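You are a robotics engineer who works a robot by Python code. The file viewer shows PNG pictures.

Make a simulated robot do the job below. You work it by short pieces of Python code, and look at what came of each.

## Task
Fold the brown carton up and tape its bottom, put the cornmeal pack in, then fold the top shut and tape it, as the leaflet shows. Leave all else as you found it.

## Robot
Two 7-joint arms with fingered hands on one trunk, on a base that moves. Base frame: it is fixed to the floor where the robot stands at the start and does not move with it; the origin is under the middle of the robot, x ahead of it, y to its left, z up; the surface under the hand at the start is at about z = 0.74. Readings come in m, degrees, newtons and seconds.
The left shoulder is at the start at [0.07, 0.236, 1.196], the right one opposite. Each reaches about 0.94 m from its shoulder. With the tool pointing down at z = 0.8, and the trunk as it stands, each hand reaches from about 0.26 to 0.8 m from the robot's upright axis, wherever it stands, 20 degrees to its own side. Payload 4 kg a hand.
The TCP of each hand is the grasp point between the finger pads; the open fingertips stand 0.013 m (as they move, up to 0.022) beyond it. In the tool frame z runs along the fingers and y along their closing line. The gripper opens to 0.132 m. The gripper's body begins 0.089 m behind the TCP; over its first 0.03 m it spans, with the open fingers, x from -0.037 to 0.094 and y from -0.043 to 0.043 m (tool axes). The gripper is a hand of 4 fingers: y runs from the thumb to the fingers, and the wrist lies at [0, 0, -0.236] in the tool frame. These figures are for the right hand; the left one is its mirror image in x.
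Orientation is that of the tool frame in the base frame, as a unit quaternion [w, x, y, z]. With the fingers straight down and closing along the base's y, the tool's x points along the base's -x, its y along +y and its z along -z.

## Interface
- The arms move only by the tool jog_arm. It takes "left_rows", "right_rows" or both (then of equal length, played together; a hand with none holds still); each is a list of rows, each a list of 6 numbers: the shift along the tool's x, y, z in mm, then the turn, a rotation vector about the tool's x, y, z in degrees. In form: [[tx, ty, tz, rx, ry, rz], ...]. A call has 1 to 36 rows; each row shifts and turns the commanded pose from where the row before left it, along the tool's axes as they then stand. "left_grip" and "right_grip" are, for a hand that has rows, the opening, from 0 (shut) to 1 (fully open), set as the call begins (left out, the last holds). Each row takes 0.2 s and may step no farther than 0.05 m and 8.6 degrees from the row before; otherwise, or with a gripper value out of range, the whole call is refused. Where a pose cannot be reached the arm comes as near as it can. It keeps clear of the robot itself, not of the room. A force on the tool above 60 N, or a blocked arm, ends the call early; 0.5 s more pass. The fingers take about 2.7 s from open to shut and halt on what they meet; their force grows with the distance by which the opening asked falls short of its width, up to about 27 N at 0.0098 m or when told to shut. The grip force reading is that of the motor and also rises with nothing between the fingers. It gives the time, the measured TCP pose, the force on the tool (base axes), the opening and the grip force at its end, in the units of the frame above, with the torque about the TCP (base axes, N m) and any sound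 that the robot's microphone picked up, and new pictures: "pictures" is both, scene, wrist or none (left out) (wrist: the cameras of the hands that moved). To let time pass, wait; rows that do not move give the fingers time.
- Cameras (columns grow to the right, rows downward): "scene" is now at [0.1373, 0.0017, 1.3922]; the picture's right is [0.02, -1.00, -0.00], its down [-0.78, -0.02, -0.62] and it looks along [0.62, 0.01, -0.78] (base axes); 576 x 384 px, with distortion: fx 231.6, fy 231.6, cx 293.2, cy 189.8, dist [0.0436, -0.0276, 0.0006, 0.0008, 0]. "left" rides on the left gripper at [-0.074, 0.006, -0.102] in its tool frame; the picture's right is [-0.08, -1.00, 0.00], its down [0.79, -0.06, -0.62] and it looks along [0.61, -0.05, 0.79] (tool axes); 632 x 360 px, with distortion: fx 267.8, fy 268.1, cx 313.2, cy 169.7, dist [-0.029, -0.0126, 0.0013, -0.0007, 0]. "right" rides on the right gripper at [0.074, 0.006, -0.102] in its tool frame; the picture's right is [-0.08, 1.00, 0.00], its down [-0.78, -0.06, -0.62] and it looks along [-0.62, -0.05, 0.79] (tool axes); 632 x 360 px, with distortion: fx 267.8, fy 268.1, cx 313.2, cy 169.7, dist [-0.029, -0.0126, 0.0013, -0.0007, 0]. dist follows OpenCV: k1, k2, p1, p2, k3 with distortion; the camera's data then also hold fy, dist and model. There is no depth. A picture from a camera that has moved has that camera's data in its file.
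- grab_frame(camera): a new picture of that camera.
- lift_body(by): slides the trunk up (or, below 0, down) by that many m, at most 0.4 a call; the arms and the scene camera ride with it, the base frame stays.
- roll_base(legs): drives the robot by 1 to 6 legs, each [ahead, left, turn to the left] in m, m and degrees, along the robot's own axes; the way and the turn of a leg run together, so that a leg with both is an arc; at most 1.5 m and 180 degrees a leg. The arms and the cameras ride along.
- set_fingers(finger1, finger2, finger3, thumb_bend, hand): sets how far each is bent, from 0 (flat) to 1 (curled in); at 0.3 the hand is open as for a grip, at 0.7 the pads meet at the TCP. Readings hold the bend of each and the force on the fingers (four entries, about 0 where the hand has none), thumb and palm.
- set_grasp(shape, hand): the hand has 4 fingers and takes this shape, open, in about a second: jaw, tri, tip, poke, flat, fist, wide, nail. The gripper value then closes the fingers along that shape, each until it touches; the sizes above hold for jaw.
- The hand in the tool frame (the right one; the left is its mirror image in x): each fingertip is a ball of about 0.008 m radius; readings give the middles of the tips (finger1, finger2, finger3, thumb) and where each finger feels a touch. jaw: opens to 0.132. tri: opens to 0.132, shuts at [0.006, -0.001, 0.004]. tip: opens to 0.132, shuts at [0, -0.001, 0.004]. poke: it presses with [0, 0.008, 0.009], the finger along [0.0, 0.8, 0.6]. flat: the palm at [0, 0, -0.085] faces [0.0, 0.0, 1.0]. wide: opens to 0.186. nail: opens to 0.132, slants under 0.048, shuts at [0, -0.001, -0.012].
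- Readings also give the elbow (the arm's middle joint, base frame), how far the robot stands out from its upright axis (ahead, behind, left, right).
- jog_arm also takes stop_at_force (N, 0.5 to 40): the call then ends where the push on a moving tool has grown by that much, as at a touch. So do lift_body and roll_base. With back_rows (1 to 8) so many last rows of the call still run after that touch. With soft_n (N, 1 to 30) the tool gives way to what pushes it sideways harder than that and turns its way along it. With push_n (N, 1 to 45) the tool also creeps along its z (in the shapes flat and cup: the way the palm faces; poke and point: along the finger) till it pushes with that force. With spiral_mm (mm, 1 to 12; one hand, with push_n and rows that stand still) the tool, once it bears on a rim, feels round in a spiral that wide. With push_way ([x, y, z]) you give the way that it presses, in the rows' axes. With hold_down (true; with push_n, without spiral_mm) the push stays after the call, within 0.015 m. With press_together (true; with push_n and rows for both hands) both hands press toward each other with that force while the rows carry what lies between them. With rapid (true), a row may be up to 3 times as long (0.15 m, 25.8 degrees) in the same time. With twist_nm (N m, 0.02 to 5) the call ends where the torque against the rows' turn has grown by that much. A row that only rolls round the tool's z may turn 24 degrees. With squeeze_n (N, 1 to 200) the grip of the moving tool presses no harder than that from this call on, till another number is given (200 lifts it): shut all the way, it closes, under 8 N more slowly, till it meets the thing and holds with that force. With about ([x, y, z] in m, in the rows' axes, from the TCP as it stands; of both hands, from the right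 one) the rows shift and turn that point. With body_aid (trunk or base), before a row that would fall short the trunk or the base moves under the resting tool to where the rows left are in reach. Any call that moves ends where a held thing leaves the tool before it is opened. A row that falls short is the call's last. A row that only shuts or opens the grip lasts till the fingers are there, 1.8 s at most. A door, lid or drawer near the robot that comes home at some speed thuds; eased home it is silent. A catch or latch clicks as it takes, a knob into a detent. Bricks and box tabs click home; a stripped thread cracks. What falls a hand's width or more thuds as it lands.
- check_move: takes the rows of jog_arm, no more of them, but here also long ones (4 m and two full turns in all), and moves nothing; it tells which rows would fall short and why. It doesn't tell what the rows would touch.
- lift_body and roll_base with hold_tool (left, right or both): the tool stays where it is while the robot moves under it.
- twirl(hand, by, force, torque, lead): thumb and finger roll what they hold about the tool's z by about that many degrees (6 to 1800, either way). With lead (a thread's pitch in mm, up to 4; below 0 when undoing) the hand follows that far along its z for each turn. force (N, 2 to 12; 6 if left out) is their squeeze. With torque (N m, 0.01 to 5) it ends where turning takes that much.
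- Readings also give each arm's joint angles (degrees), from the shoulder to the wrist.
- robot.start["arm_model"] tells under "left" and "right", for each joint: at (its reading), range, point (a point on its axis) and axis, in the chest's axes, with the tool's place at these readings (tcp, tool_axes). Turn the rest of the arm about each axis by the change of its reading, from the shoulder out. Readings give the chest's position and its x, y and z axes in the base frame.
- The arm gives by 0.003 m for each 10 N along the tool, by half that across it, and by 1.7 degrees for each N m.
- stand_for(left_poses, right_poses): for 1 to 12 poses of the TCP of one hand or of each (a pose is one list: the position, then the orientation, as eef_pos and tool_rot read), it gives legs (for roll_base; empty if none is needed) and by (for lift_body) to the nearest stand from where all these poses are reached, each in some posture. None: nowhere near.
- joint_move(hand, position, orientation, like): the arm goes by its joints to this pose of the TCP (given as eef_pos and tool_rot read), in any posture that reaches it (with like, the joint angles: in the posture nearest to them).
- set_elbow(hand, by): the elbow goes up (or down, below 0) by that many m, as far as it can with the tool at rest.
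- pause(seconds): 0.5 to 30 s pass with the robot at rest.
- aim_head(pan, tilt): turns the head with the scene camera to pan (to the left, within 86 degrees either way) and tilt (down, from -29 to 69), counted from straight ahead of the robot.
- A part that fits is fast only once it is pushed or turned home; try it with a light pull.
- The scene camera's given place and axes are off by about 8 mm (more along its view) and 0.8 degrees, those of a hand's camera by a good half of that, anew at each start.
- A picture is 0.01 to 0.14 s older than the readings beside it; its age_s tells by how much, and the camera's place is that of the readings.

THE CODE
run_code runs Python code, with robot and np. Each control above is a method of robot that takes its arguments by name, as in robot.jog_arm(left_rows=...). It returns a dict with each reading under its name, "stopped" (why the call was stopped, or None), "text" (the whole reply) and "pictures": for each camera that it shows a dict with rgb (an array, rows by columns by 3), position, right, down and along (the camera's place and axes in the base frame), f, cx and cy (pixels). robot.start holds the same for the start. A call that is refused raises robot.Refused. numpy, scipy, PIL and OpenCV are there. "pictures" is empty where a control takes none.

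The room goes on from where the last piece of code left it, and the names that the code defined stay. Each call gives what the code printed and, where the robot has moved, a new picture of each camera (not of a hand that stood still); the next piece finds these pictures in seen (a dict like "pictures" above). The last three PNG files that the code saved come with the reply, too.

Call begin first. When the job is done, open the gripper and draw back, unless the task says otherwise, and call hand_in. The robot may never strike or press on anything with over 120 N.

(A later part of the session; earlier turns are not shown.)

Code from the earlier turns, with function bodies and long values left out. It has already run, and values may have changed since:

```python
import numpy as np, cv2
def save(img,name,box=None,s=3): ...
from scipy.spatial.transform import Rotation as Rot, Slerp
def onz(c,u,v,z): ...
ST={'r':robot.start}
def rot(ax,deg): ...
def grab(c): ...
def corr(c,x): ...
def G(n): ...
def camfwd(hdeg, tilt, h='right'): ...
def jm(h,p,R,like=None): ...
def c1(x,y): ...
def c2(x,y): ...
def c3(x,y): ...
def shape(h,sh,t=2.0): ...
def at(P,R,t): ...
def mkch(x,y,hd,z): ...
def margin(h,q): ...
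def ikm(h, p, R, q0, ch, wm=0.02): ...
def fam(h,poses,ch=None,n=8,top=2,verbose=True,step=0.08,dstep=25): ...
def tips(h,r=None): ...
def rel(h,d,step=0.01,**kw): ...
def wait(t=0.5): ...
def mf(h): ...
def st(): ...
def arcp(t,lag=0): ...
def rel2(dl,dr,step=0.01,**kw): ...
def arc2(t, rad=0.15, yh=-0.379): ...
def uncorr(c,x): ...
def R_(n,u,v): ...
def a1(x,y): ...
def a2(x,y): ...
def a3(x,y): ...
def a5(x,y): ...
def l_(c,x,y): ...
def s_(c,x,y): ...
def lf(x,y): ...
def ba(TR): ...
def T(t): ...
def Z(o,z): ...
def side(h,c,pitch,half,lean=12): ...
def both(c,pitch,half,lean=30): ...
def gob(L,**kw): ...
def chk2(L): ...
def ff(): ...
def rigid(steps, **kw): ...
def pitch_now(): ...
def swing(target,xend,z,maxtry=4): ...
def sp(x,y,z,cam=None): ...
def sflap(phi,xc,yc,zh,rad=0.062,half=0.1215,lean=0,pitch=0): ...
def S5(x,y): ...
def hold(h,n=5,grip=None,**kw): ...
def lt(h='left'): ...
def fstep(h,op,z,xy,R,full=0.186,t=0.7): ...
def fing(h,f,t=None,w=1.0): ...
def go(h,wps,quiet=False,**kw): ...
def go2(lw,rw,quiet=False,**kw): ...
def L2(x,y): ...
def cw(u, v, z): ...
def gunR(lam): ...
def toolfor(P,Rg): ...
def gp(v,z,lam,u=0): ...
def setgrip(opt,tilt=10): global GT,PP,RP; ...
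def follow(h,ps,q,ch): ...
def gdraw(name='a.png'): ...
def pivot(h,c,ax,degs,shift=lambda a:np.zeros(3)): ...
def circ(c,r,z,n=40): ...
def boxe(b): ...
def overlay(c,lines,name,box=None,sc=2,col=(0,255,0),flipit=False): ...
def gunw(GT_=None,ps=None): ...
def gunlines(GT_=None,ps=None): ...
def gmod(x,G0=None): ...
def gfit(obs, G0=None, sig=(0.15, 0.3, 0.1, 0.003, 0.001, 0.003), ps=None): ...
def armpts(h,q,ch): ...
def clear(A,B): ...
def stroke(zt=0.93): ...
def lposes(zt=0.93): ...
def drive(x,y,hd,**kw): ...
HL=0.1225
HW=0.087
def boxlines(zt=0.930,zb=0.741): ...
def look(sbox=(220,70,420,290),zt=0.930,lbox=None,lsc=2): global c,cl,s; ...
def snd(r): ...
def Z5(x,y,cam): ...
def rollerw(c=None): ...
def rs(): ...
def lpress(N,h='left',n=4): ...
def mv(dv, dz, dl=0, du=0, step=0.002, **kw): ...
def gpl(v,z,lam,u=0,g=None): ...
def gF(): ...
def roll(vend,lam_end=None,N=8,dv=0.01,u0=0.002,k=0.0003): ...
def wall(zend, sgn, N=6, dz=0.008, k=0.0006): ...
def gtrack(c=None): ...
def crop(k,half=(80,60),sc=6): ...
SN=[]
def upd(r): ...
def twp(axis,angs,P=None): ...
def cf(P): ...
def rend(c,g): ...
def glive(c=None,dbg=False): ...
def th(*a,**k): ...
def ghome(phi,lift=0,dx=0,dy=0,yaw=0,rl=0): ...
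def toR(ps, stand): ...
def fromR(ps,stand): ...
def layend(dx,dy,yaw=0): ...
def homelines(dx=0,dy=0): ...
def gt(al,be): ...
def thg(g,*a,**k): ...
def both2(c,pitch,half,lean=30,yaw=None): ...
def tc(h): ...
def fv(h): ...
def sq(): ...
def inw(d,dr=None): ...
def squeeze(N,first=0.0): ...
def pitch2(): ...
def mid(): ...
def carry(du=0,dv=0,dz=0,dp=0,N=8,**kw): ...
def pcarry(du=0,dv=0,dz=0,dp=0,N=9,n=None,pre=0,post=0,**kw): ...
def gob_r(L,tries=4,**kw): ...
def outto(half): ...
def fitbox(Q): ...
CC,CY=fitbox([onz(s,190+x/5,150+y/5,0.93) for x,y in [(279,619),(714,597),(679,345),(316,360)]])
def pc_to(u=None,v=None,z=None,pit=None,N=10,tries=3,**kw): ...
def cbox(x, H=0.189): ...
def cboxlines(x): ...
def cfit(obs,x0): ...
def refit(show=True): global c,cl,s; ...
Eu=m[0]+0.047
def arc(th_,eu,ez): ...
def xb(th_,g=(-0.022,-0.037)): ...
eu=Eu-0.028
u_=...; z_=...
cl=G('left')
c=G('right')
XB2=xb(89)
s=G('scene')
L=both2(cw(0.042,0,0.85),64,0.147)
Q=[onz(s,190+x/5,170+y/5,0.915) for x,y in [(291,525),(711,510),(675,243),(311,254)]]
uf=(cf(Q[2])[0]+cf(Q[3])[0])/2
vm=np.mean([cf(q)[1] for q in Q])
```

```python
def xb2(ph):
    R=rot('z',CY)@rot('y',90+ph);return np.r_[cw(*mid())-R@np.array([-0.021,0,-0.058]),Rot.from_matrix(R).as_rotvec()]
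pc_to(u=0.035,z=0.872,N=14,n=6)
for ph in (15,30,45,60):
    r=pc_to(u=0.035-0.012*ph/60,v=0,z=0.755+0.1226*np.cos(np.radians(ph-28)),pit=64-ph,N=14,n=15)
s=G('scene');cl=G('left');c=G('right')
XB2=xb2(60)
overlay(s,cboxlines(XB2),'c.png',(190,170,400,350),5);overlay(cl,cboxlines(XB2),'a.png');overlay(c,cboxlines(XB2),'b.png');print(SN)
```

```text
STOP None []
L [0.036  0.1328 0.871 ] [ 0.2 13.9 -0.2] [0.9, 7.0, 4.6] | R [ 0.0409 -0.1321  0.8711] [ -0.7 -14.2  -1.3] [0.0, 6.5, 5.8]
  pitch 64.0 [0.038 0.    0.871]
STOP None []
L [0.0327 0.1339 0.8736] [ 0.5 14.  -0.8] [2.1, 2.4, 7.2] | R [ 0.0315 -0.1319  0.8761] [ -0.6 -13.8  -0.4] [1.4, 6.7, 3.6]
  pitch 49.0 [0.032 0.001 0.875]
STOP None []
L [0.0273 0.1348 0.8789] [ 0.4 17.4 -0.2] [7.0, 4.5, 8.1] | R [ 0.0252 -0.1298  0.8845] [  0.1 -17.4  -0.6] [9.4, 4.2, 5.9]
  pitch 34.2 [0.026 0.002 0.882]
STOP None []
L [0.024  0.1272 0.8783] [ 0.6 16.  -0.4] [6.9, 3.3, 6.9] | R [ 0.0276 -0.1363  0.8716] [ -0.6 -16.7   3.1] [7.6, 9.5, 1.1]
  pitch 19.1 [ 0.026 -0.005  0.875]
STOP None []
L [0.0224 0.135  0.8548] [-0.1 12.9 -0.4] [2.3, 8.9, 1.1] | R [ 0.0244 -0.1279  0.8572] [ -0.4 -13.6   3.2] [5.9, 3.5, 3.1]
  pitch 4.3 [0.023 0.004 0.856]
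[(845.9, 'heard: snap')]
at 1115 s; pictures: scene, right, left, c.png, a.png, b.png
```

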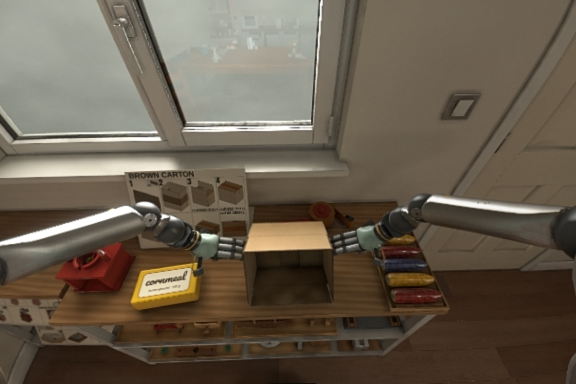

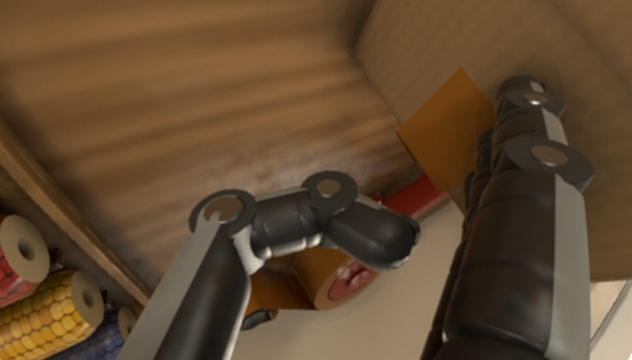

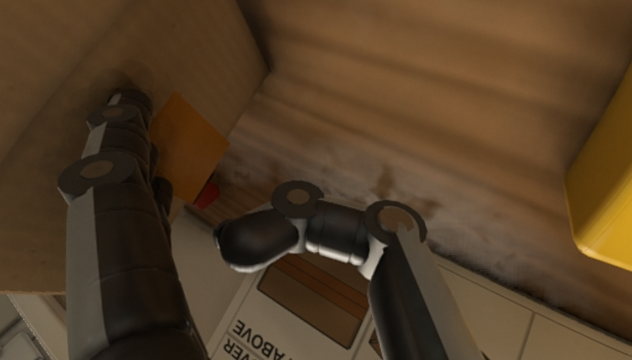

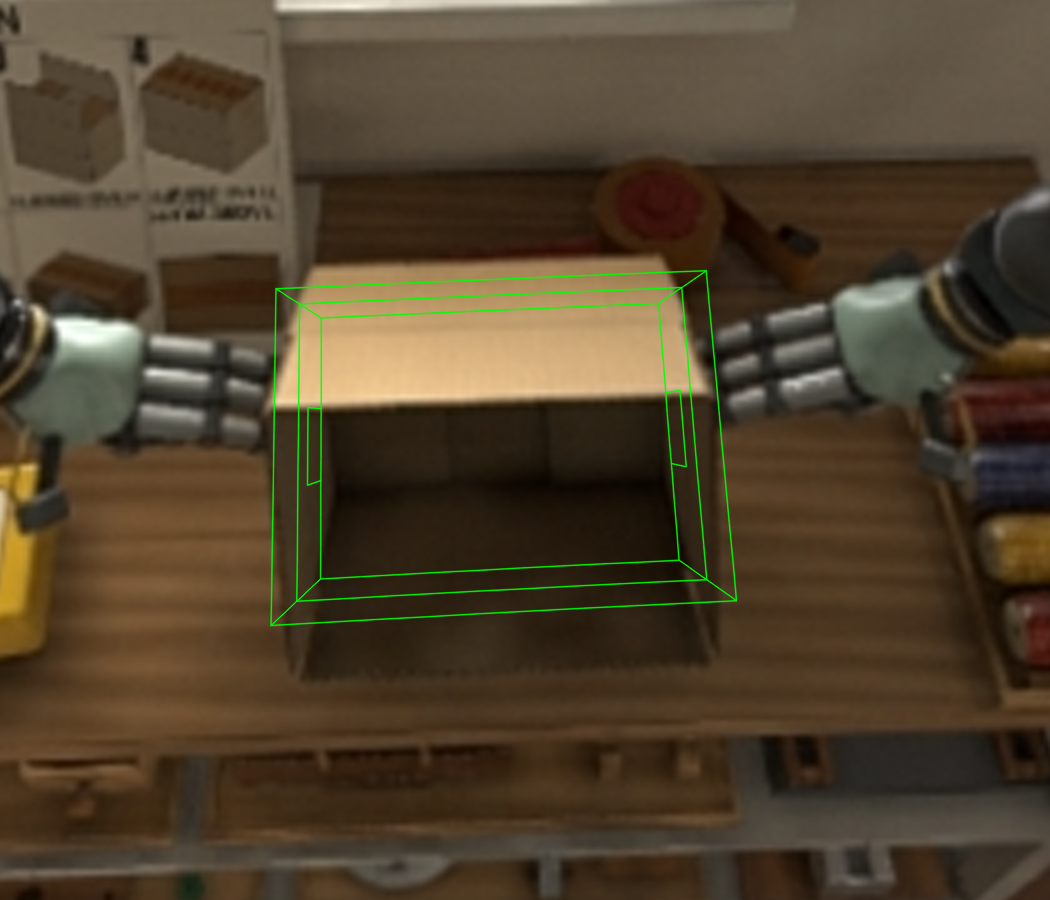

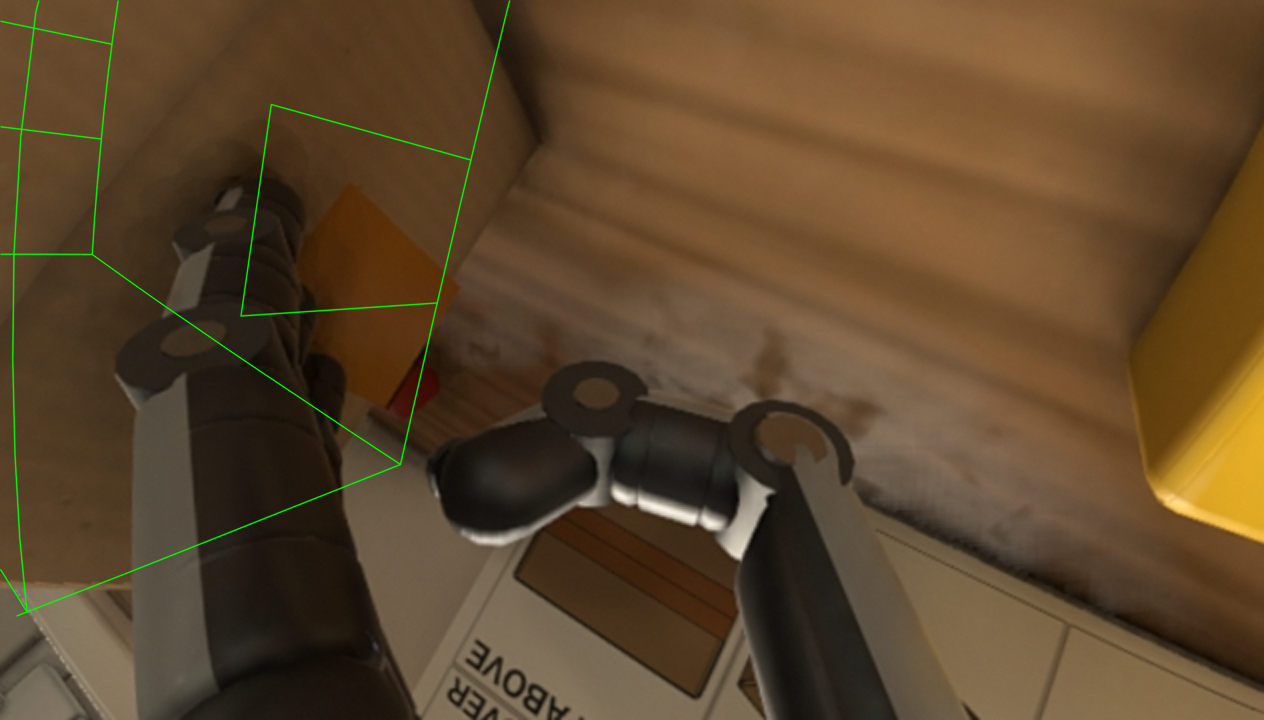

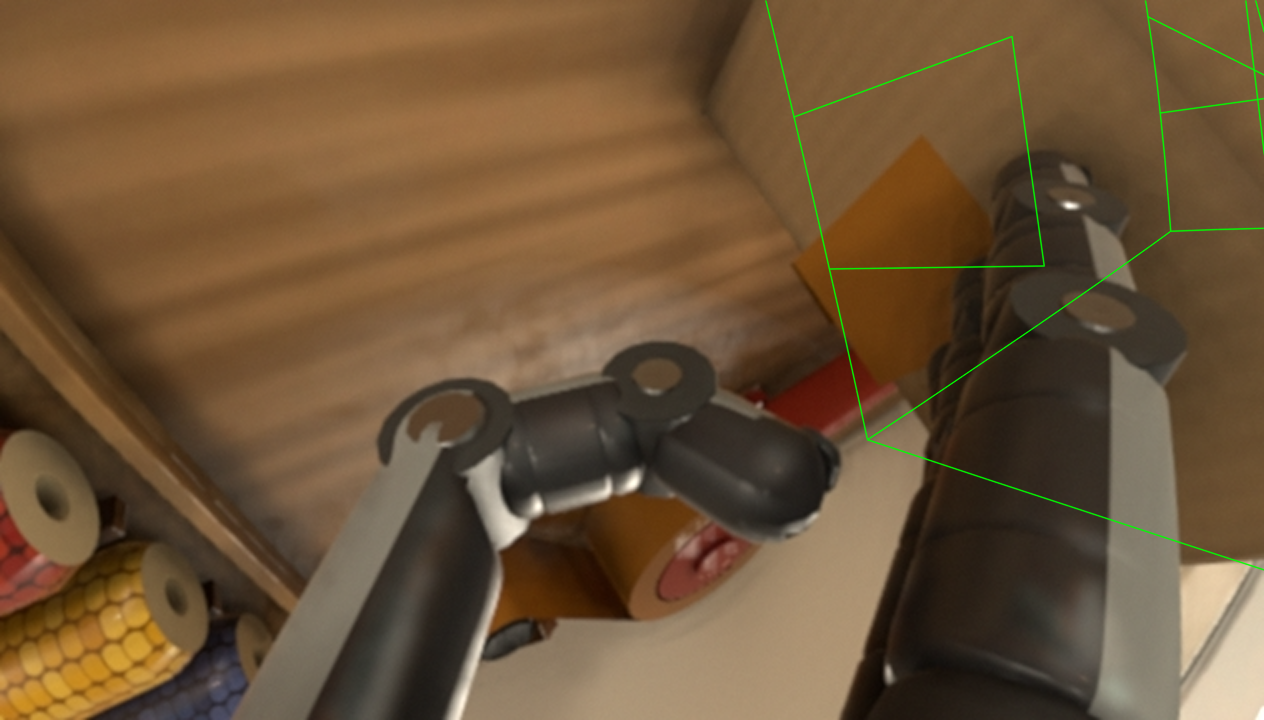

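```python
def S5(x,y): return (190+x/5,170+y/5)
XB=cfit([(s,*S5(310,265),(-HW,HL,0)),(s,*S5(661,255),(-HW,-HL,0)),(s,*S5(273,408),(-HW,HL-0.004,-0.189)),(s,*S5(709,396),(-HW,-HL+0.004,-0.189)),(s,*S5(300,682),(HW,HL-0.004,-0.189)),(s,*S5(708,664),(HW,-HL+0.004,-0.189)),
 (cl,541/2,146/2,(HW,HL,-0.003)),(c,708/2,108/2,(HW,-HL,-0.003)),(cl,351/2,184/2,(0.024,HL,-0.063)),(c,922/2,135/2,(0.024,-HL,-0.063))],xb2(30))
E=cf(cbox(XB)(HW,0,0));print('edge',E,'tips',mid(),mid()-E)
overlay(s,cboxlines(XB),'c.png',(190,170,400,350),5);overlay(cl,cboxlines(XB),'a.png');overlay(c,cboxlines(XB),'b.png')
```

```text
res [ 0.7  0.2  0.4 -0.7  0.4 -2.   0.7 -3.6 -0.5 -0.8  0.6 -1.6  4.2  1.1 -3.3  2.9 -1.5 -0.9  1.4 -2.4] tilt 120.9 v axis [ 0.004  1.    -0.006] low 0.7384 tips in box [array([-0.011,  0.133, -0.064]), array([-0.013, -0.13 , -0.062])]
edge [0.0266 0.0015 0.7391] tips [0.0234 0.0035 0.856 ] [-0.0033  0.0021  0.1169]
at 1115 s; pictures: c.png, a.png, b.png
```

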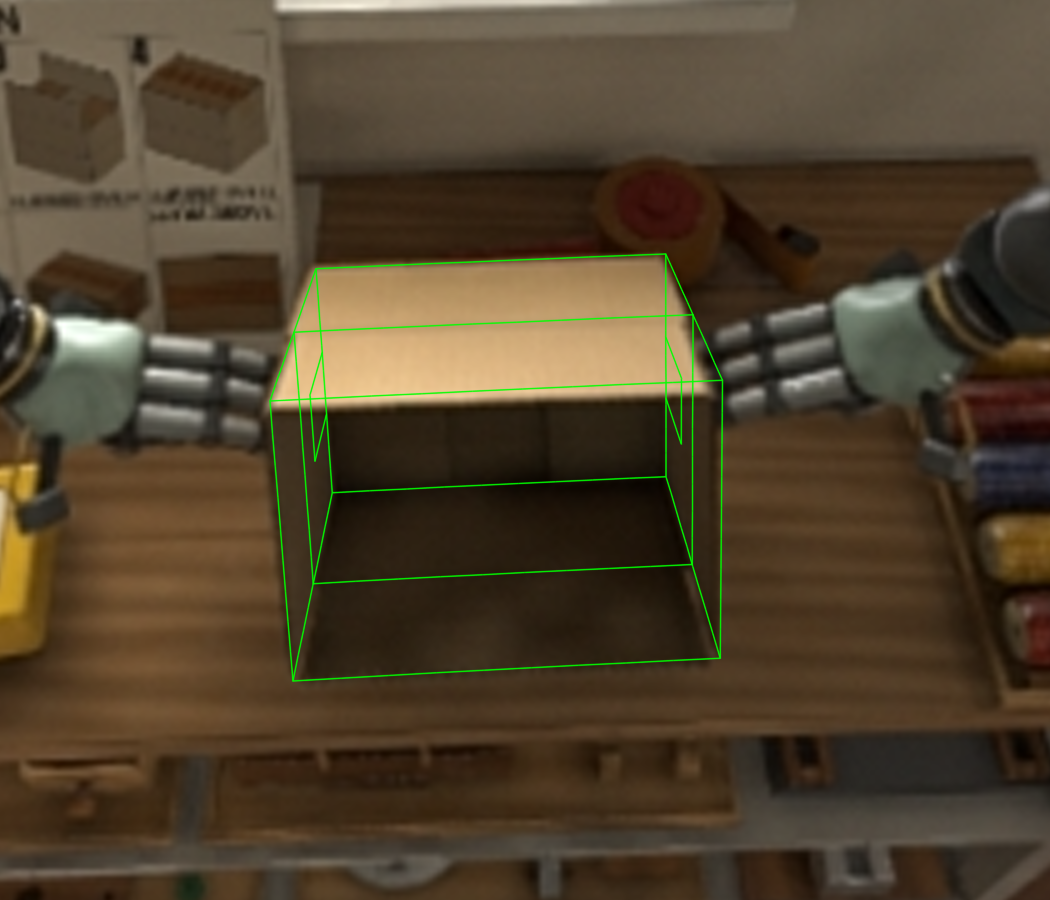

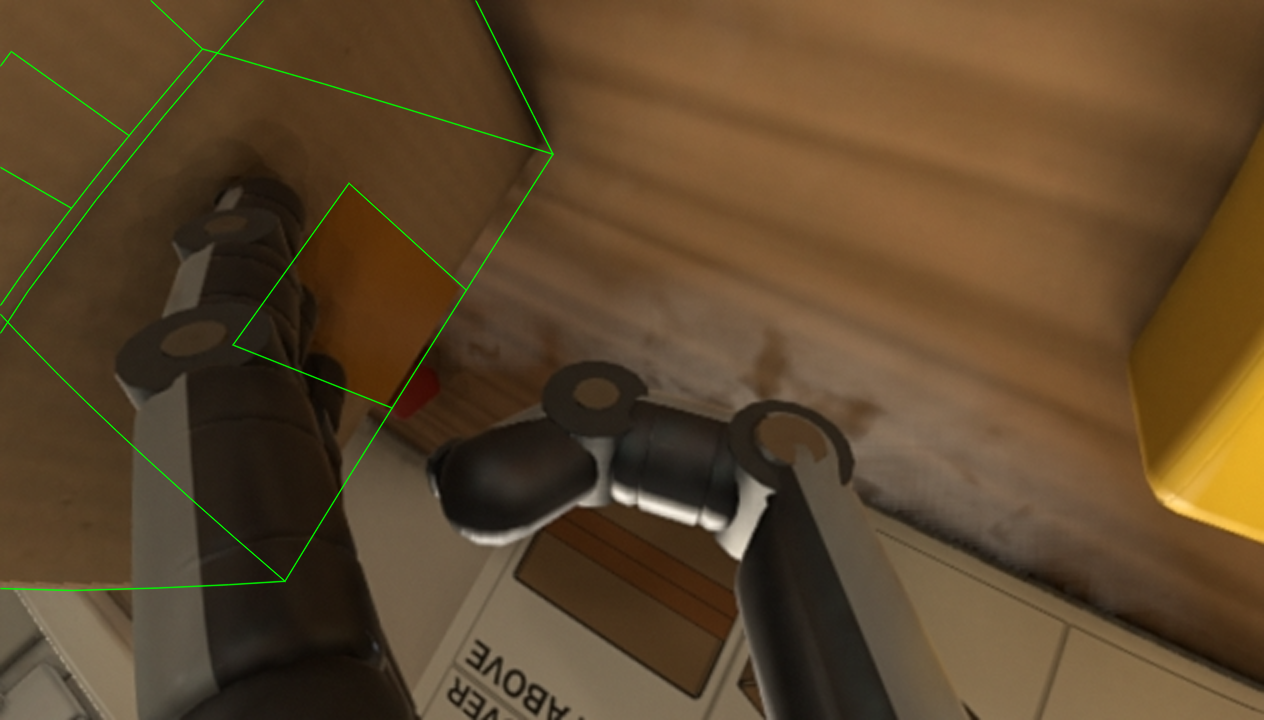

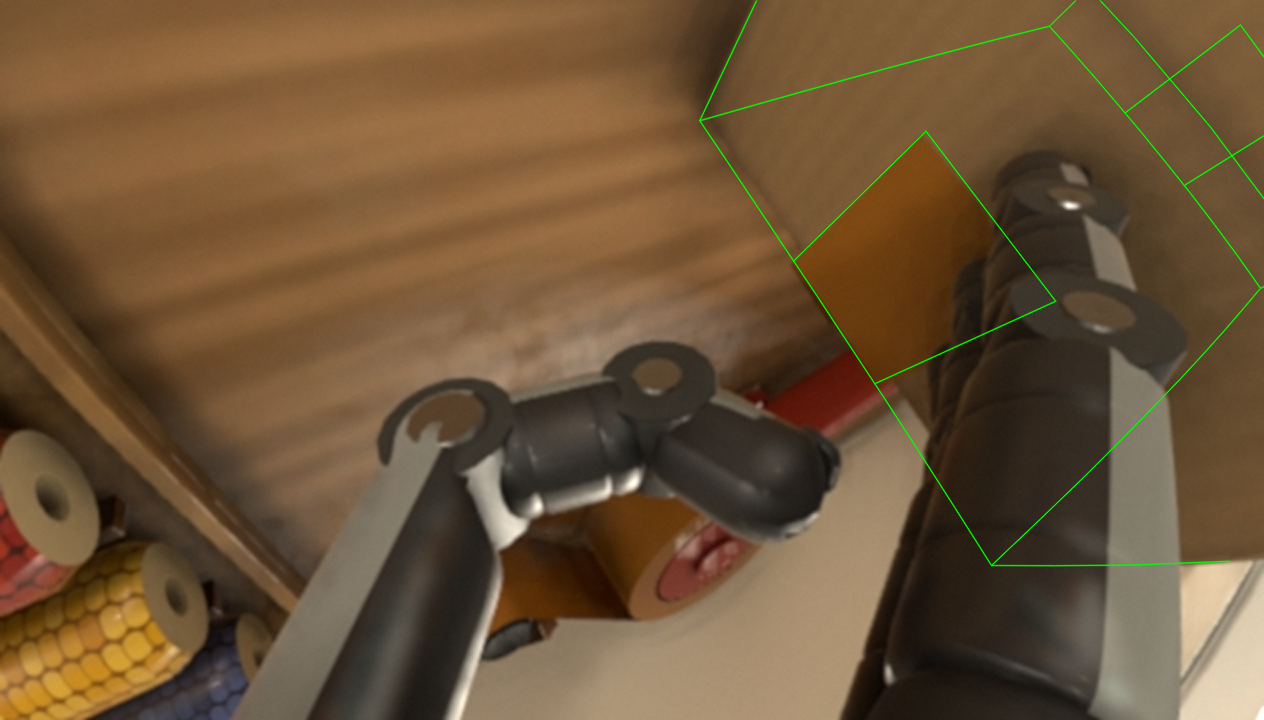

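```python
def arc2(ph,eu,ez=0.741): a=np.radians(ph-32.5);return eu+0.116*np.sin(a),ez+0.116*np.cos(a)
u_,z_=arc2(50,0.027);pc_to(u=u_,v=0,z=z_,pit=-12,N=12,n=18)
pc_to(z=z_+0.008,N=14,n=5)
pc_to(u=u_-0.112,z=z_+0.008,N=14,n=24)
s=G('scene');cl=G('left');c=G('right')
def xb2(ph):
    R=rot('z',CY)@rot('y',90+ph);return np.r_[cw(*mid())-R@np.array([-0.012,0,-0.063]),Rot.from_matrix(R).as_rotvec()]
XB2=xb2(50)
overlay(s,cboxlines(XB2),'c.png',(190,170,400,350),5);overlay(cl,cboxlines(XB2),'a.png');overlay(c,cboxlines(XB2),'b.png');print(SN)
```

```text
STOP None []
L [0.0631 0.1314 0.8502] [ 0.1 11.6 -0.9] [3.5, 5.2, 3.0] | R [ 0.0639 -0.132   0.8489] [ -0.  -11.1   0.5] [5.4, 3.4, 2.9]
  pitch -11.9 [ 0.064 -0.     0.85 ]
STOP None []
L [0.0647 0.1314 0.8601] [ 0.1 14.7 -0.7] [1.3, 11.0, 2.7] | R [ 0.0648 -0.1339  0.8576] [ -0.1 -14.8  -0.8] [5.0, 5.4, 4.7]
  pitch -11.9 [ 0.065 -0.001  0.859]
STOP None []
L [-0.0516  0.1294  0.8657] [-0.7 13.7  0. ] [4.3, 6.6, 3.2] | R [-0.0525 -0.1357  0.8567] [  0.  -13.5  -1.2] [3.6, 4.9, 5.8]
  pitch -11.9 [-0.052 -0.003  0.861]
[(845.9, 'heard: snap')]
at 1128 s; pictures: scene, right, left, c.png, a.png, b.png
```

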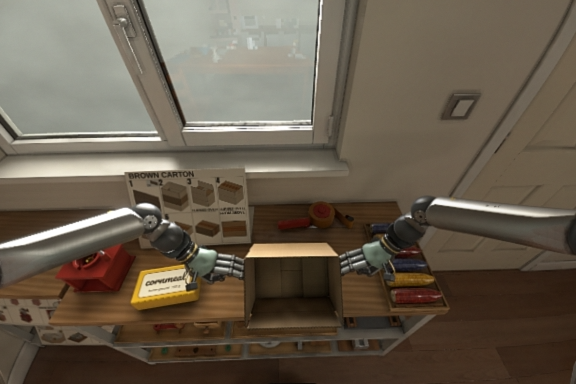

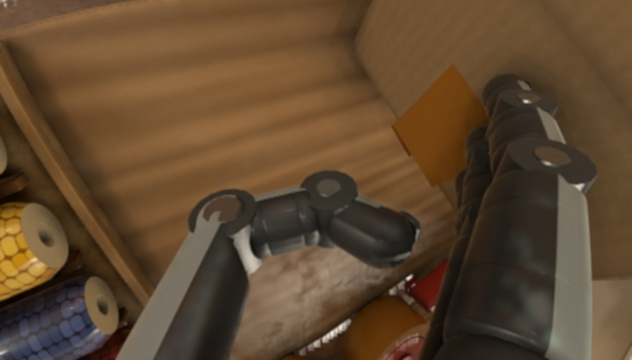

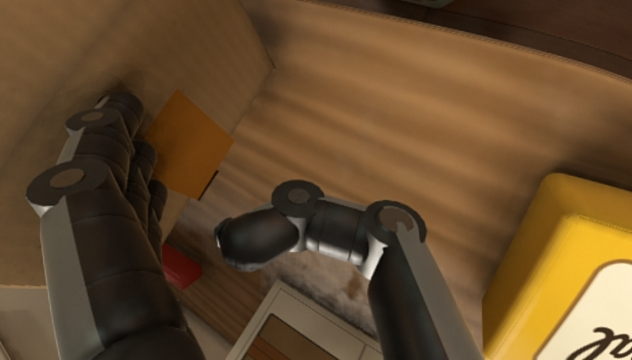

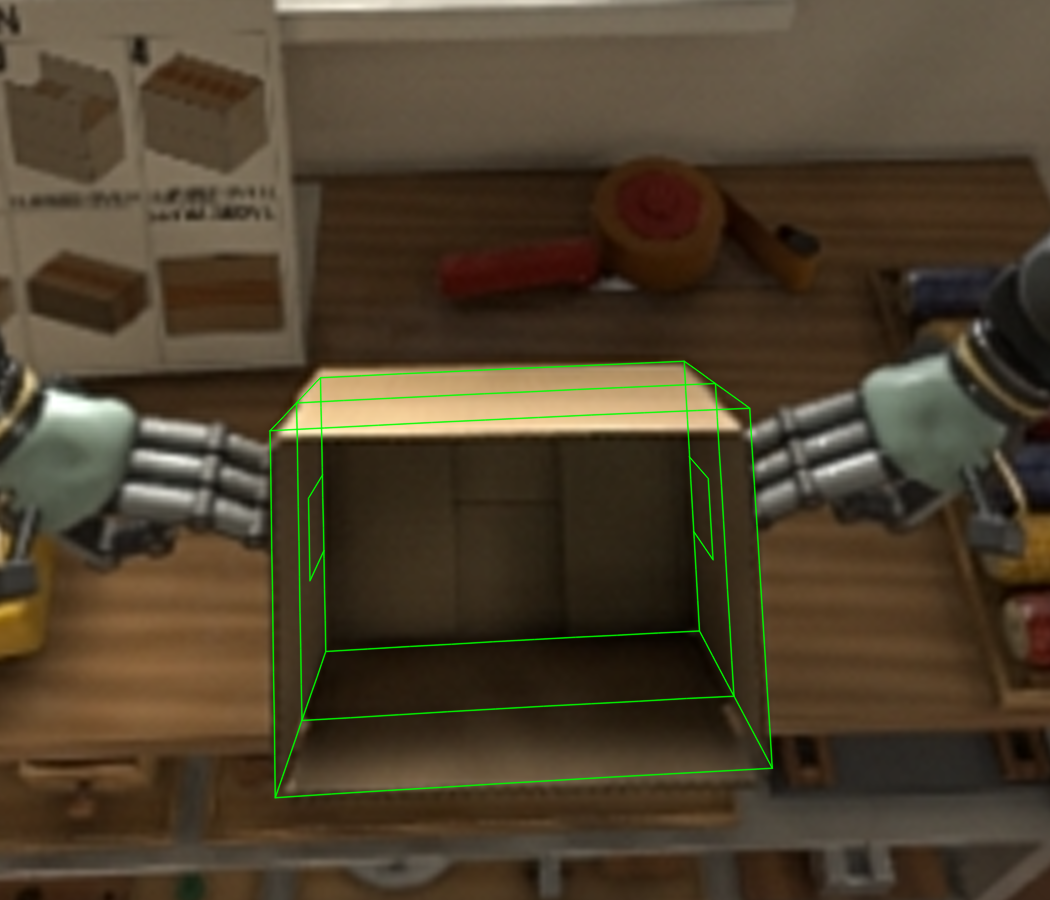

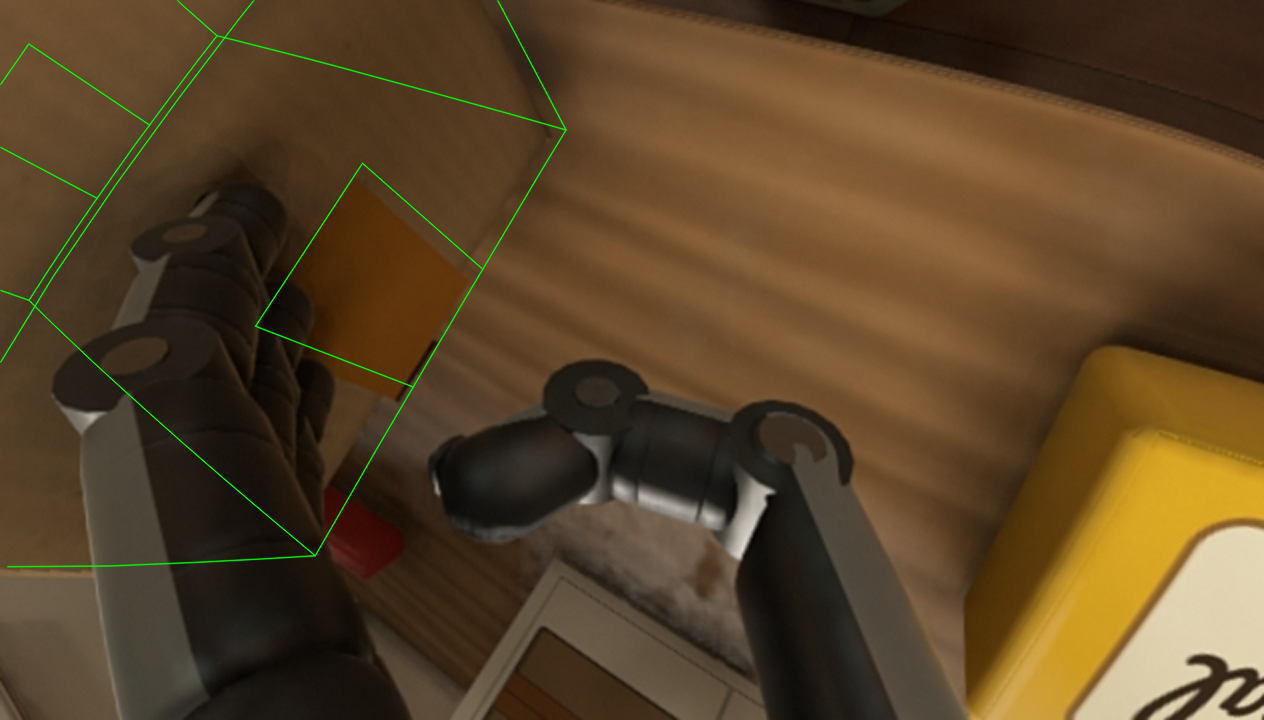

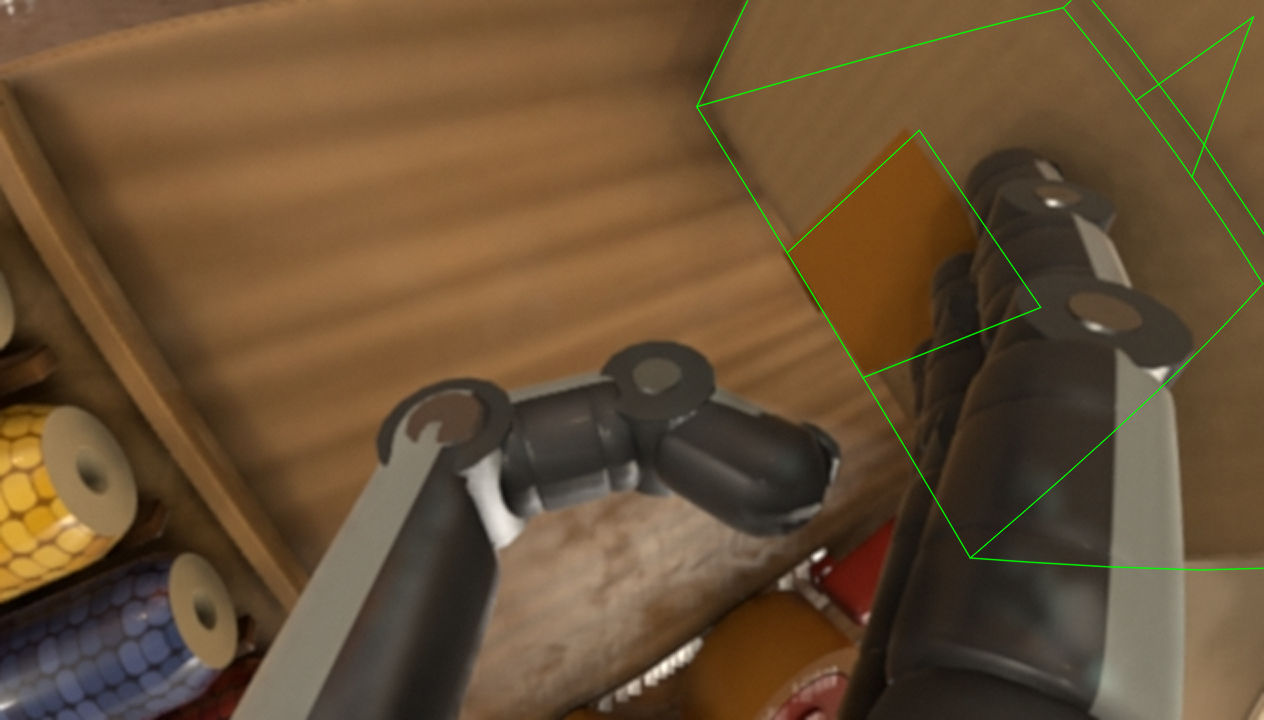

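```python
eu=-0.086
for ph,pit,N in [(60,-21,12),(72,-27,8),(82,-27,7),(89,-27,6)]:
    u_,z_=arc2(ph,eu);pc_to(u=u_,v=0,z=z_,pit=pit,N=N,n=12)
outto(0.147)
gob_r([both2(cw(0.01,0,0.87),-15,0.15),both2(cw(0.0,0,0.97),0,0.155)],step=0.012,stop_at_force=5)
s=G('scene');save(s['rgb'],'c.png',(190,170,400,350),5);print(SN)
```

```text
STOP None []
L [-0.0322  0.133   0.8493] [-0.1 14.5 -0.7] [1.9, 12.1, 0.9] | R [-0.0325 -0.1313  0.842 ] [  0.1 -14.6   0.3] [6.8, 4.5, 4.0]
  pitch -21.0 [-0.032  0.001  0.846]
STOP stopped in row 11 (left hand): the held thing left the tool; the commanded pose is now the measured one []
L [-0.0174  0.1342  0.8356] [-0.1  3.1 -0.7] [0.0, 3.0, 0.0] | R [-0.0158 -0.1308  0.8331] [-0.2 -3.1 -0.7] [1.2, 1.0, 0.7]
  pitch -25.5 [-0.017  0.002  0.834]
STOP None []
L [-0.0178  0.1345  0.8332] [-0.1  7.6 -0.3] [3.4, 2.9, 0.8] | R [-0.0155 -0.1293  0.8333] [ 0.5 -7.3 -0.4] [1.3, 3.0, 2.5]
  pitch -25.4 [-0.017  0.003  0.833]
STOP stopped in row 5 (left hand): the held thing left the tool; the commanded pose is now the measured one []
L [-0.016   0.1349  0.8355] [-0.1  3.5 -0.3] [0.1, 4.3, 0.0] | R [-0.0143 -0.1327  0.8305] [ 0.1 -3.7 -0.5] [3.4, 0.8, 0.0]
  pitch -25.9 [-0.015  0.001  0.833]
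STOP stopped in row 2 (right hand): the held thing left the tool; the commanded pose is now the measured one []
L [-0.0152  0.1345  0.8363] [ 0.5  3.  -1. ] [0.1, 4.3, 0.1] | R [-0.0138 -0.1316  0.8313] [-0.3 -3.5 -0.8] [3.0, 1.3, 0.1]
  pitch -25.9 [-0.014  0.001  0.834]
STOP None []
L [-0.0135  0.1323  0.8291] [ 0.3  8.3 -0.1] [0.9, 8.2, 0.0] | R [-0.0148 -0.1328  0.8258] [-0.3 -8.2 -0.6] [5.6, 2.4, 1.3]
  pitch -27.2 [-0.014 -0.     0.827]
STOP stopped in row 13 (left hand): the held thing left the tool; the commanded pose is now the measured one []
L [0.005  0.1338 0.8215] [ 0.   4.1 -1. ] [0.1, 4.6, 0.0] | R [ 0.0043 -0.1339  0.8175] [-0.4 -4.3 -0.2] [2.9, 1.8, 0.0]
  pitch -27.1 [ 0.005 -0.     0.82 ]
STOP None []
L [0.004  0.1353 0.8208] [0.5 6.9 0.1] [0.1, 6.8, 0.0] | R [ 0.0041 -0.1331  0.8163] [ 0.  -7.  -0.3] [4.0, 2.9, 0.4]
  pitch -27.0 [0.004 0.001 0.819]
STOP None []
L [0.002  0.1335 0.8197] [0.7 7.5 1.1] [0.0, 7.2, 0.0] | R [ 0.0037 -0.1327  0.8163] [-0.5 -6.5  0.3] [3.0, 3.0, 0.4]
  pitch -26.9 [0.003 0.    0.818]
STOP stopped in row 12 (right hand): the held thing left the tool; the commanded pose is now the measured one []
L [0.0098 0.1339 0.8111] [ 0.5  2.1 -0.2] [0.0, 1.6, 0.0] | R [ 0.0077 -0.1359  0.8085] [ 0.2 -1.1  0.2] [0.1, 1.0, 0.0]
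  pitch -27.1 [ 0.009 -0.001  0.81 ]
STOP None []
L [0.0091 0.1327 0.8116] [0.4 5.6 0.6] [0.0, 5.4, 0.0] | R [ 0.009  -0.1348  0.8086] [-0.2 -6.1  1.5] [0.0, 5.6, 0.1]
  pitch -26.9 [ 0.009 -0.001  0.81 ]
STOP None []
L [0.0118 0.1343 0.8079] [-1.2  5.4  1.8] [0.0, 5.5, 0.0] | R [ 0.0093 -0.1343  0.8032] [-1.  -7.6  2.3] [0.1, 5.7, 1.6]
  pitch -27.0 [0.011 0.    0.806]
STOPPED: stopped in row 4 (right hand): the held thing left the tool; the commanded pose is now the measured one
[(845.9, 'heard: snap')]
at 1171 s; pictures: scene, right, left, c.png
```

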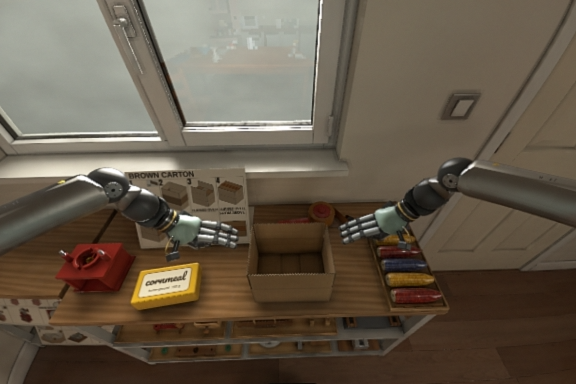

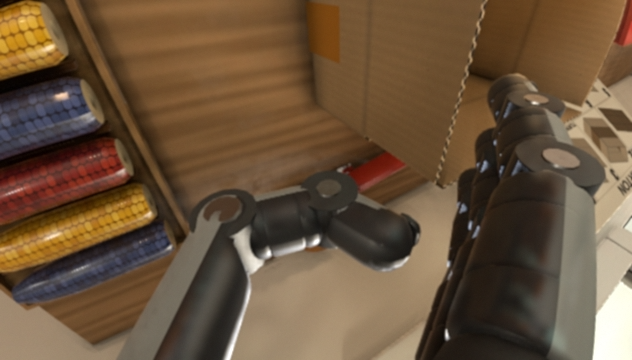

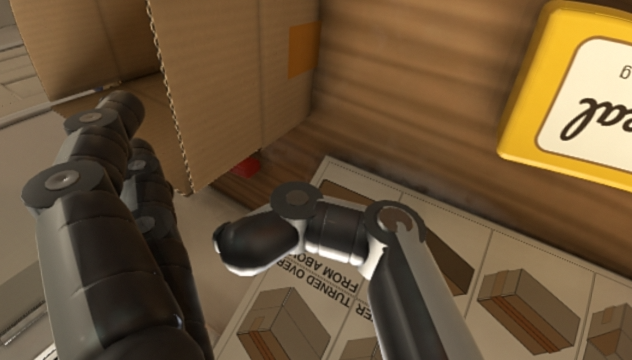

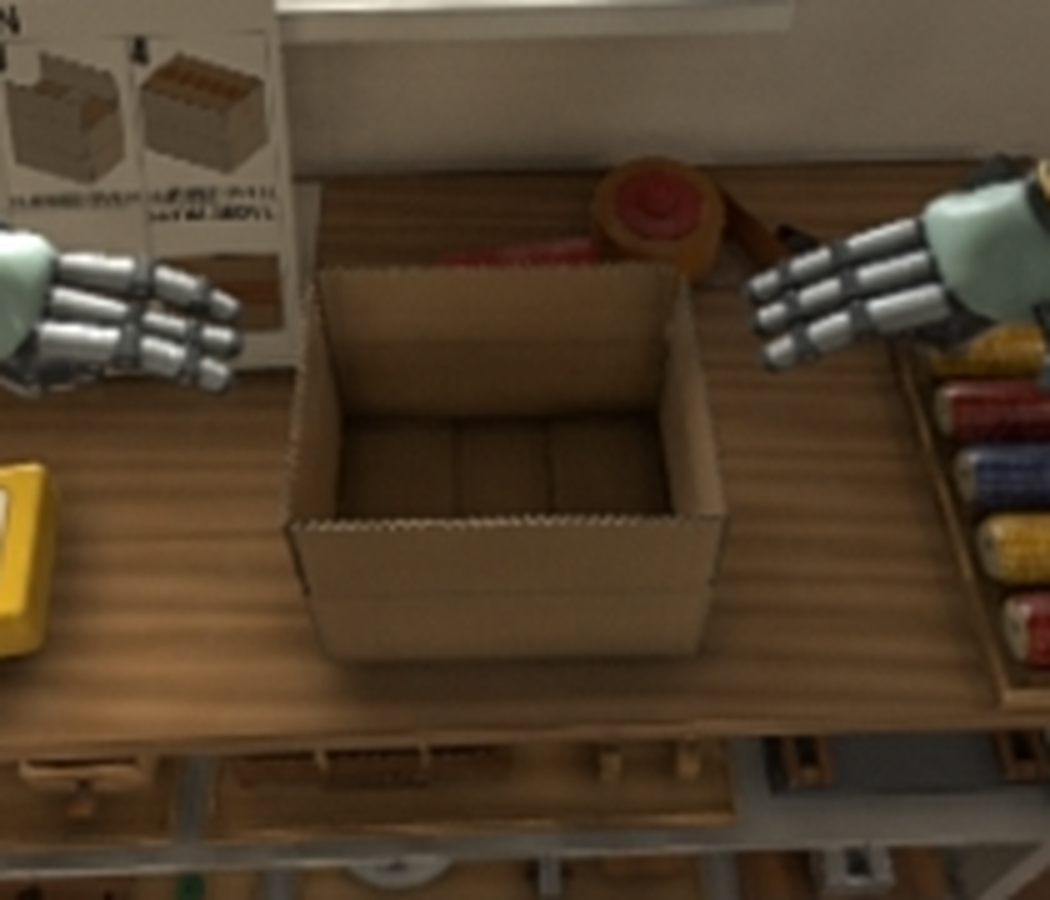

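```python
import inspect
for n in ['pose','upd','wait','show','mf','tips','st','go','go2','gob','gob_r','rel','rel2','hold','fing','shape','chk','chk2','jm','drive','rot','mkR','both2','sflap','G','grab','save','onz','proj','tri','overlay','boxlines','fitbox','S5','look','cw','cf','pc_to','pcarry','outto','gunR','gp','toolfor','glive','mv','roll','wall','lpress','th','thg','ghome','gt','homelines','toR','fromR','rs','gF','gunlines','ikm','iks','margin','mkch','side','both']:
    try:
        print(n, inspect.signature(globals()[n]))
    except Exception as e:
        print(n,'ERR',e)
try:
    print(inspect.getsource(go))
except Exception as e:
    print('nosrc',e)
print(CC,CY)
st()
s=grab('scene'); save(s,'s.png',None,2) if False else None
print(type(s), s.keys() if hasattr(s,'keys') else None)
```

```text
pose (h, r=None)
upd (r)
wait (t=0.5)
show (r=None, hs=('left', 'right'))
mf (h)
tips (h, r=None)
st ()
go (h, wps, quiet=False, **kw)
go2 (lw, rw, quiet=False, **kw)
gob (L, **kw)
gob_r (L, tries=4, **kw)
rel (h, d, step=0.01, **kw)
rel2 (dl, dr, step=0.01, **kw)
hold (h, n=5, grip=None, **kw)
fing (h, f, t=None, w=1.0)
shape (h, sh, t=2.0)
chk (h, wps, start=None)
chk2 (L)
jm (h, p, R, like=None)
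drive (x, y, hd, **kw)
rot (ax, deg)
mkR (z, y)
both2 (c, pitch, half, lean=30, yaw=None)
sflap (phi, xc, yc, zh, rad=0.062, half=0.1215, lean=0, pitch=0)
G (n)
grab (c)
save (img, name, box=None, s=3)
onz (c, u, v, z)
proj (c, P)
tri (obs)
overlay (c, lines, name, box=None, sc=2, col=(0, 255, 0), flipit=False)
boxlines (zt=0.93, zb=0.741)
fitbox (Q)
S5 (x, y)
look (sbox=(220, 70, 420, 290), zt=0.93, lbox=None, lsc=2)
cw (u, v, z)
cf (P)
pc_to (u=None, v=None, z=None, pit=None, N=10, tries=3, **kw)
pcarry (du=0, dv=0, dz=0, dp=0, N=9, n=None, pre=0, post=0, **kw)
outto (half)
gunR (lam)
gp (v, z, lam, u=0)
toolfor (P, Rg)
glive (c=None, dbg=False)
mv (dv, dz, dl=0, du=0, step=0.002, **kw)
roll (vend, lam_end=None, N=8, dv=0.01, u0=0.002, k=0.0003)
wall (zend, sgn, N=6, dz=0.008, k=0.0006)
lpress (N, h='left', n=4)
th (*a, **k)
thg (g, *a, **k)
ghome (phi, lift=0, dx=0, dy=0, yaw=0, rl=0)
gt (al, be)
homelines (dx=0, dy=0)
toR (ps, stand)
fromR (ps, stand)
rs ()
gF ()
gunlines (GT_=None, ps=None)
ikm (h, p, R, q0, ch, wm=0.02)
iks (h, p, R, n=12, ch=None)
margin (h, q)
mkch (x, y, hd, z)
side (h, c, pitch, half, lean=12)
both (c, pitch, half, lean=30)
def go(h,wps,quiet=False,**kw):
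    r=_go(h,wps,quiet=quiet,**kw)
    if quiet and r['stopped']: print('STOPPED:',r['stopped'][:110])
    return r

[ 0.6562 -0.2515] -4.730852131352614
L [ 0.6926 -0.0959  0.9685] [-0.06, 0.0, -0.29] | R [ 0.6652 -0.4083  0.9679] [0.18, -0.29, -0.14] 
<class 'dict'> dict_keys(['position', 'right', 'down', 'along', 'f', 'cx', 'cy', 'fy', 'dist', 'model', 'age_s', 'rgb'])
at 1171 s; pictures: scene
```

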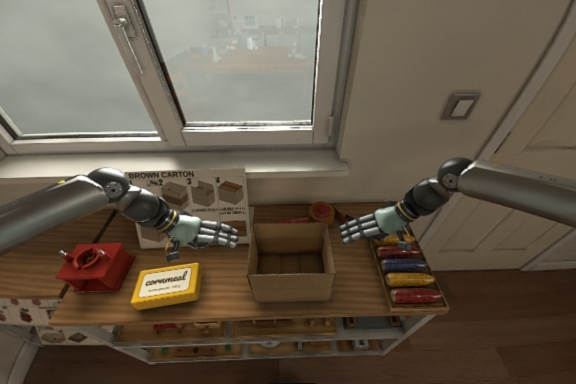

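```python
np.set_printoptions(precision=4,suppress=True)
for n in ['RD','RS','RH','RH2','RL','RP','PICK','GP0','GR0','GT','GT0','GTP','NOSE','ax','DX','DY','HUB0','PK','nrm']:
    print(n, globals().get(n))
```

```text
RD [[-1.  0.  0.]
 [ 0.  1.  0.]
 [ 0.  0. -1.]]
RS [[-0. -1.  0.]
 [-1.  0.  0.]
 [-0.  0. -1.]]
RH [[-0.1323 -0.9912  0.    ]
 [-0.9912  0.1323  0.    ]
 [ 0.      0.     -1.    ]]
RH2 [[-0.1323 -0.991  -0.0208]
 [-0.9912  0.1322  0.0028]
 [-0.      0.0209 -0.9998]]
RL [[-0.1306 -0.9874 -0.0898]
 [-0.979   0.1428 -0.1455]
 [ 0.1564  0.0689 -0.9853]]
RP [[ 0.033   0.9871  0.1563]
 [ 0.9995 -0.0326 -0.0052]
 [ 0.      0.1564 -0.9877]]
PICK (array([ 0.8722, -0.5478,  0.7716]), array([[ 0.0307,  0.9872,  0.1565],
       [ 0.9995, -0.0313,  0.0018],
       [ 0.0067,  0.1564, -0.9877]]))
GP0 [ 0.8317 -0.7508  0.7705]
GR0 [[ 0.033   0.9995  0.    ]
 [ 0.9995 -0.033   0.    ]
 [ 0.      0.     -1.    ]]
GT (array([-0.186 , -0.0505,  0.0833]), array([[ 0.9024, -0.03  ,  0.4299],
       [ 0.082 ,  0.9913, -0.1028],
       [-0.4231,  0.128 ,  0.897 ]]))
GT0 (array([-0.1999, -0.0405,  0.0469]), array([[ 0.9685, -0.0021,  0.249 ],
       [ 0.0331,  0.9922, -0.1205],
       [-0.2468,  0.1249,  0.961 ]]))
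GTP (array([-0.2041, -0.0338, -0.0056]), array([[ 1.    , -0.0023, -0.0067],
       [ 0.0013,  0.9877, -0.1564],
       [ 0.007 ,  0.1564,  0.9877]]))
NOSE [ 0.832 -0.755  0.742]
ax [ 0.994  -0.1097  0.    ]
DX -0.016329051384692414
DY 0.23436590078011313
HUB0 (303, 287)
PK [0.657 0.153]
nrm [0.0825 0.9966 0.    ]
at 1171 s; pictures: none, as the robot has not moved
```

```python
s=G('scene');save(s['rgb'],'a.png',(190,170,400,330),5)
print(ST['r']['text'])
```

```text
time: 1171.4
left_eef_pos: [0.675, -0.0244, 0.9281]
left_tool_rot: [0.258, 0.965, -0.039, -0.012]
left_ft_force: [-0.3, 0.8, 0.4]
left_mean force: [-0.06, 0.0, -0.29]
left_torque: [0.0, 0.01, 0.01]
left_grip_width: 0.062
left_grip_force: 0.0
left_shape: fingers
left_bend: [0.23, 0.17, 0.24, 1.0]
left_finger forces: [0.0, 0.0, 0.1, 0.0, 0.1, 0.0]
left_fingertips: [[-0.0229, 0.0824, -0.0003], [0.0001, 0.0851, 0.0012], [0.0232, 0.0807, -0.0002], [0.0001, 0.024, -0.0446]]
left_joint angles: [68.9, 62.1, -82.4, 101.1, -61.5, 11.4, 40.4]
left_elbow: [0.46, 0.305, 1.2558]
right_eef_pos: [0.6366, -0.4782, 0.9299]
right_tool_rot: [0.013, 0.04, 0.965, 0.259]
right_ft_force: [0.3, -0.6, -0.6]
right_mean force: [0.18, -0.29, -0.14]
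right_torque: [-0.06, -0.04, -0.04]
right_grip_width: 0.0622
right_grip_force: 0.0
right_shape: fingers
right_bend: [0.23, 0.21, 0.23, 1.0]
right_finger forces: [0.0, 0.0, 0.0, 0.0, 0.0, 0.0]
right_fingertips: [[0.0232, 0.0816, 0.0024], [0.0001, 0.083, 0.002], [-0.0228, 0.0813, 0.0033], [0.0001, 0.0242, -0.0438]]
right_joint angles: [88.1, 56.3, -108.1, 95.7, -51.8, 20.7, 39.2]
right_elbow: [0.3626, -0.7307, 1.3054]
trunk travel left (down, up): [-0.801, 0.139]
robot x, y, heading: [0.1459, -0.1883, -7.7]
stands out: [0.585, 0.288, 0.601, 0.585]
chest position: [0.1499, -0.1867, 1.3213]
chest axes: [[0.9911, -0.1331, -0.0034], [0.1331, 0.9911, -0.0001], [0.0034, -0.0004, 1.0]]
head pan, tilt: [-0.1, 45.0]
at 1171 s; pictures: a.png
```

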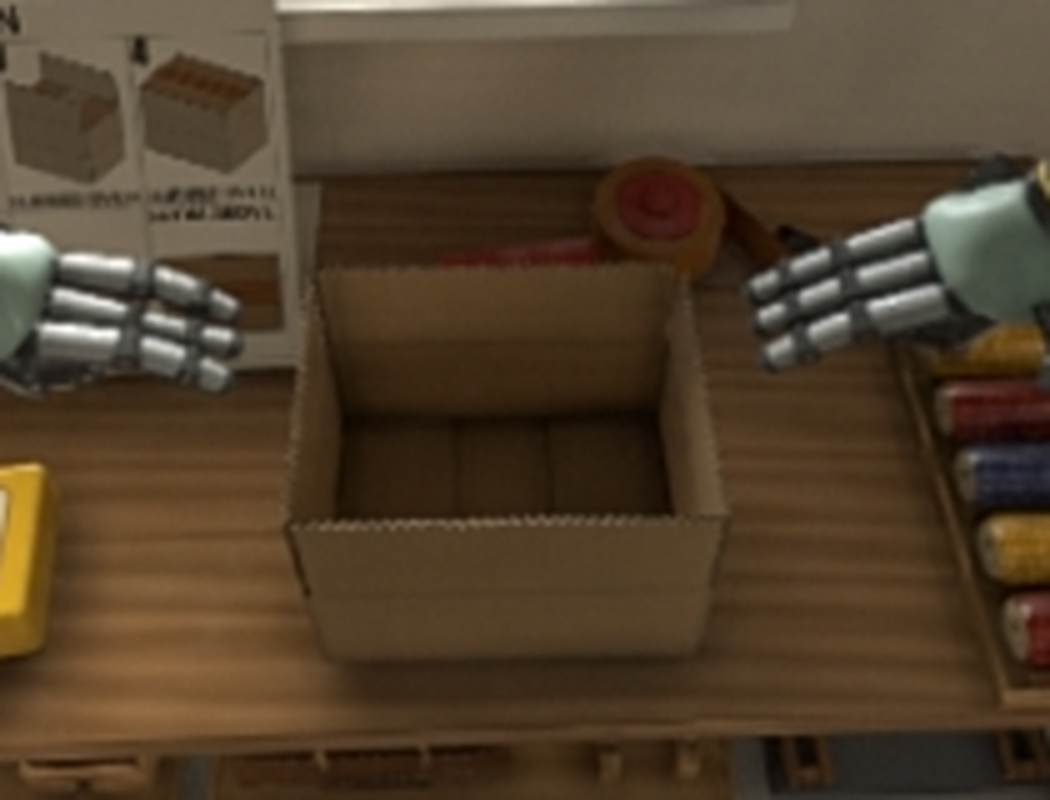

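```python
Q=[onz(s,*S5(*p),0.930) for p in [(293,527),(720,519),(680,263),(320,268)]]
print(np.array(Q));fitbox(Q)
print([onz(s,*S5(*p),0.741).round(4) for p in [(330,660),(700,650)]])
print([onz(s,*S5(*p),0.843).round(4) for p in [(307,597),(712,590),(338,342),(668,338)]])
print([onz(s,*S5(*p),0.750).round(4) for p in [(343,418),(660,412)]])
c=G('right');cl=G('left')
Ls=boxlines(0.93)+boxlines(0.843)
overlay(c,Ls,'a.png');overlay(cl,Ls,'b.png');overlay(s,Ls,'c.png',(190,170,400,330),5)
```

```text
[[ 0.5745 -0.129   0.93  ]
 [ 0.5478 -0.3594  0.93  ]
 [ 0.7199 -0.379   0.93  ]
 [ 0.7474 -0.1459  0.93  ]]
centre [ 0.6474 -0.2533  0.93  ] yaw -6.7 -6.0 size 0.2334 0.1735
[array([ 0.5746, -0.1285,  0.741 ]), array([ 0.5482, -0.3696,  0.741 ])]
[array([ 0.5734, -0.126 ,  0.843 ]), array([ 0.5452, -0.3647,  0.843 ]), array([ 0.7485, -0.1485,  0.843 ]), array([ 0.7206, -0.3794,  0.843 ])]
[array([ 0.744 , -0.1424,  0.75  ]), array([ 0.7167, -0.381 ,  0.75  ])]
at 1171 s; pictures: a.png, b.png, c.png
```

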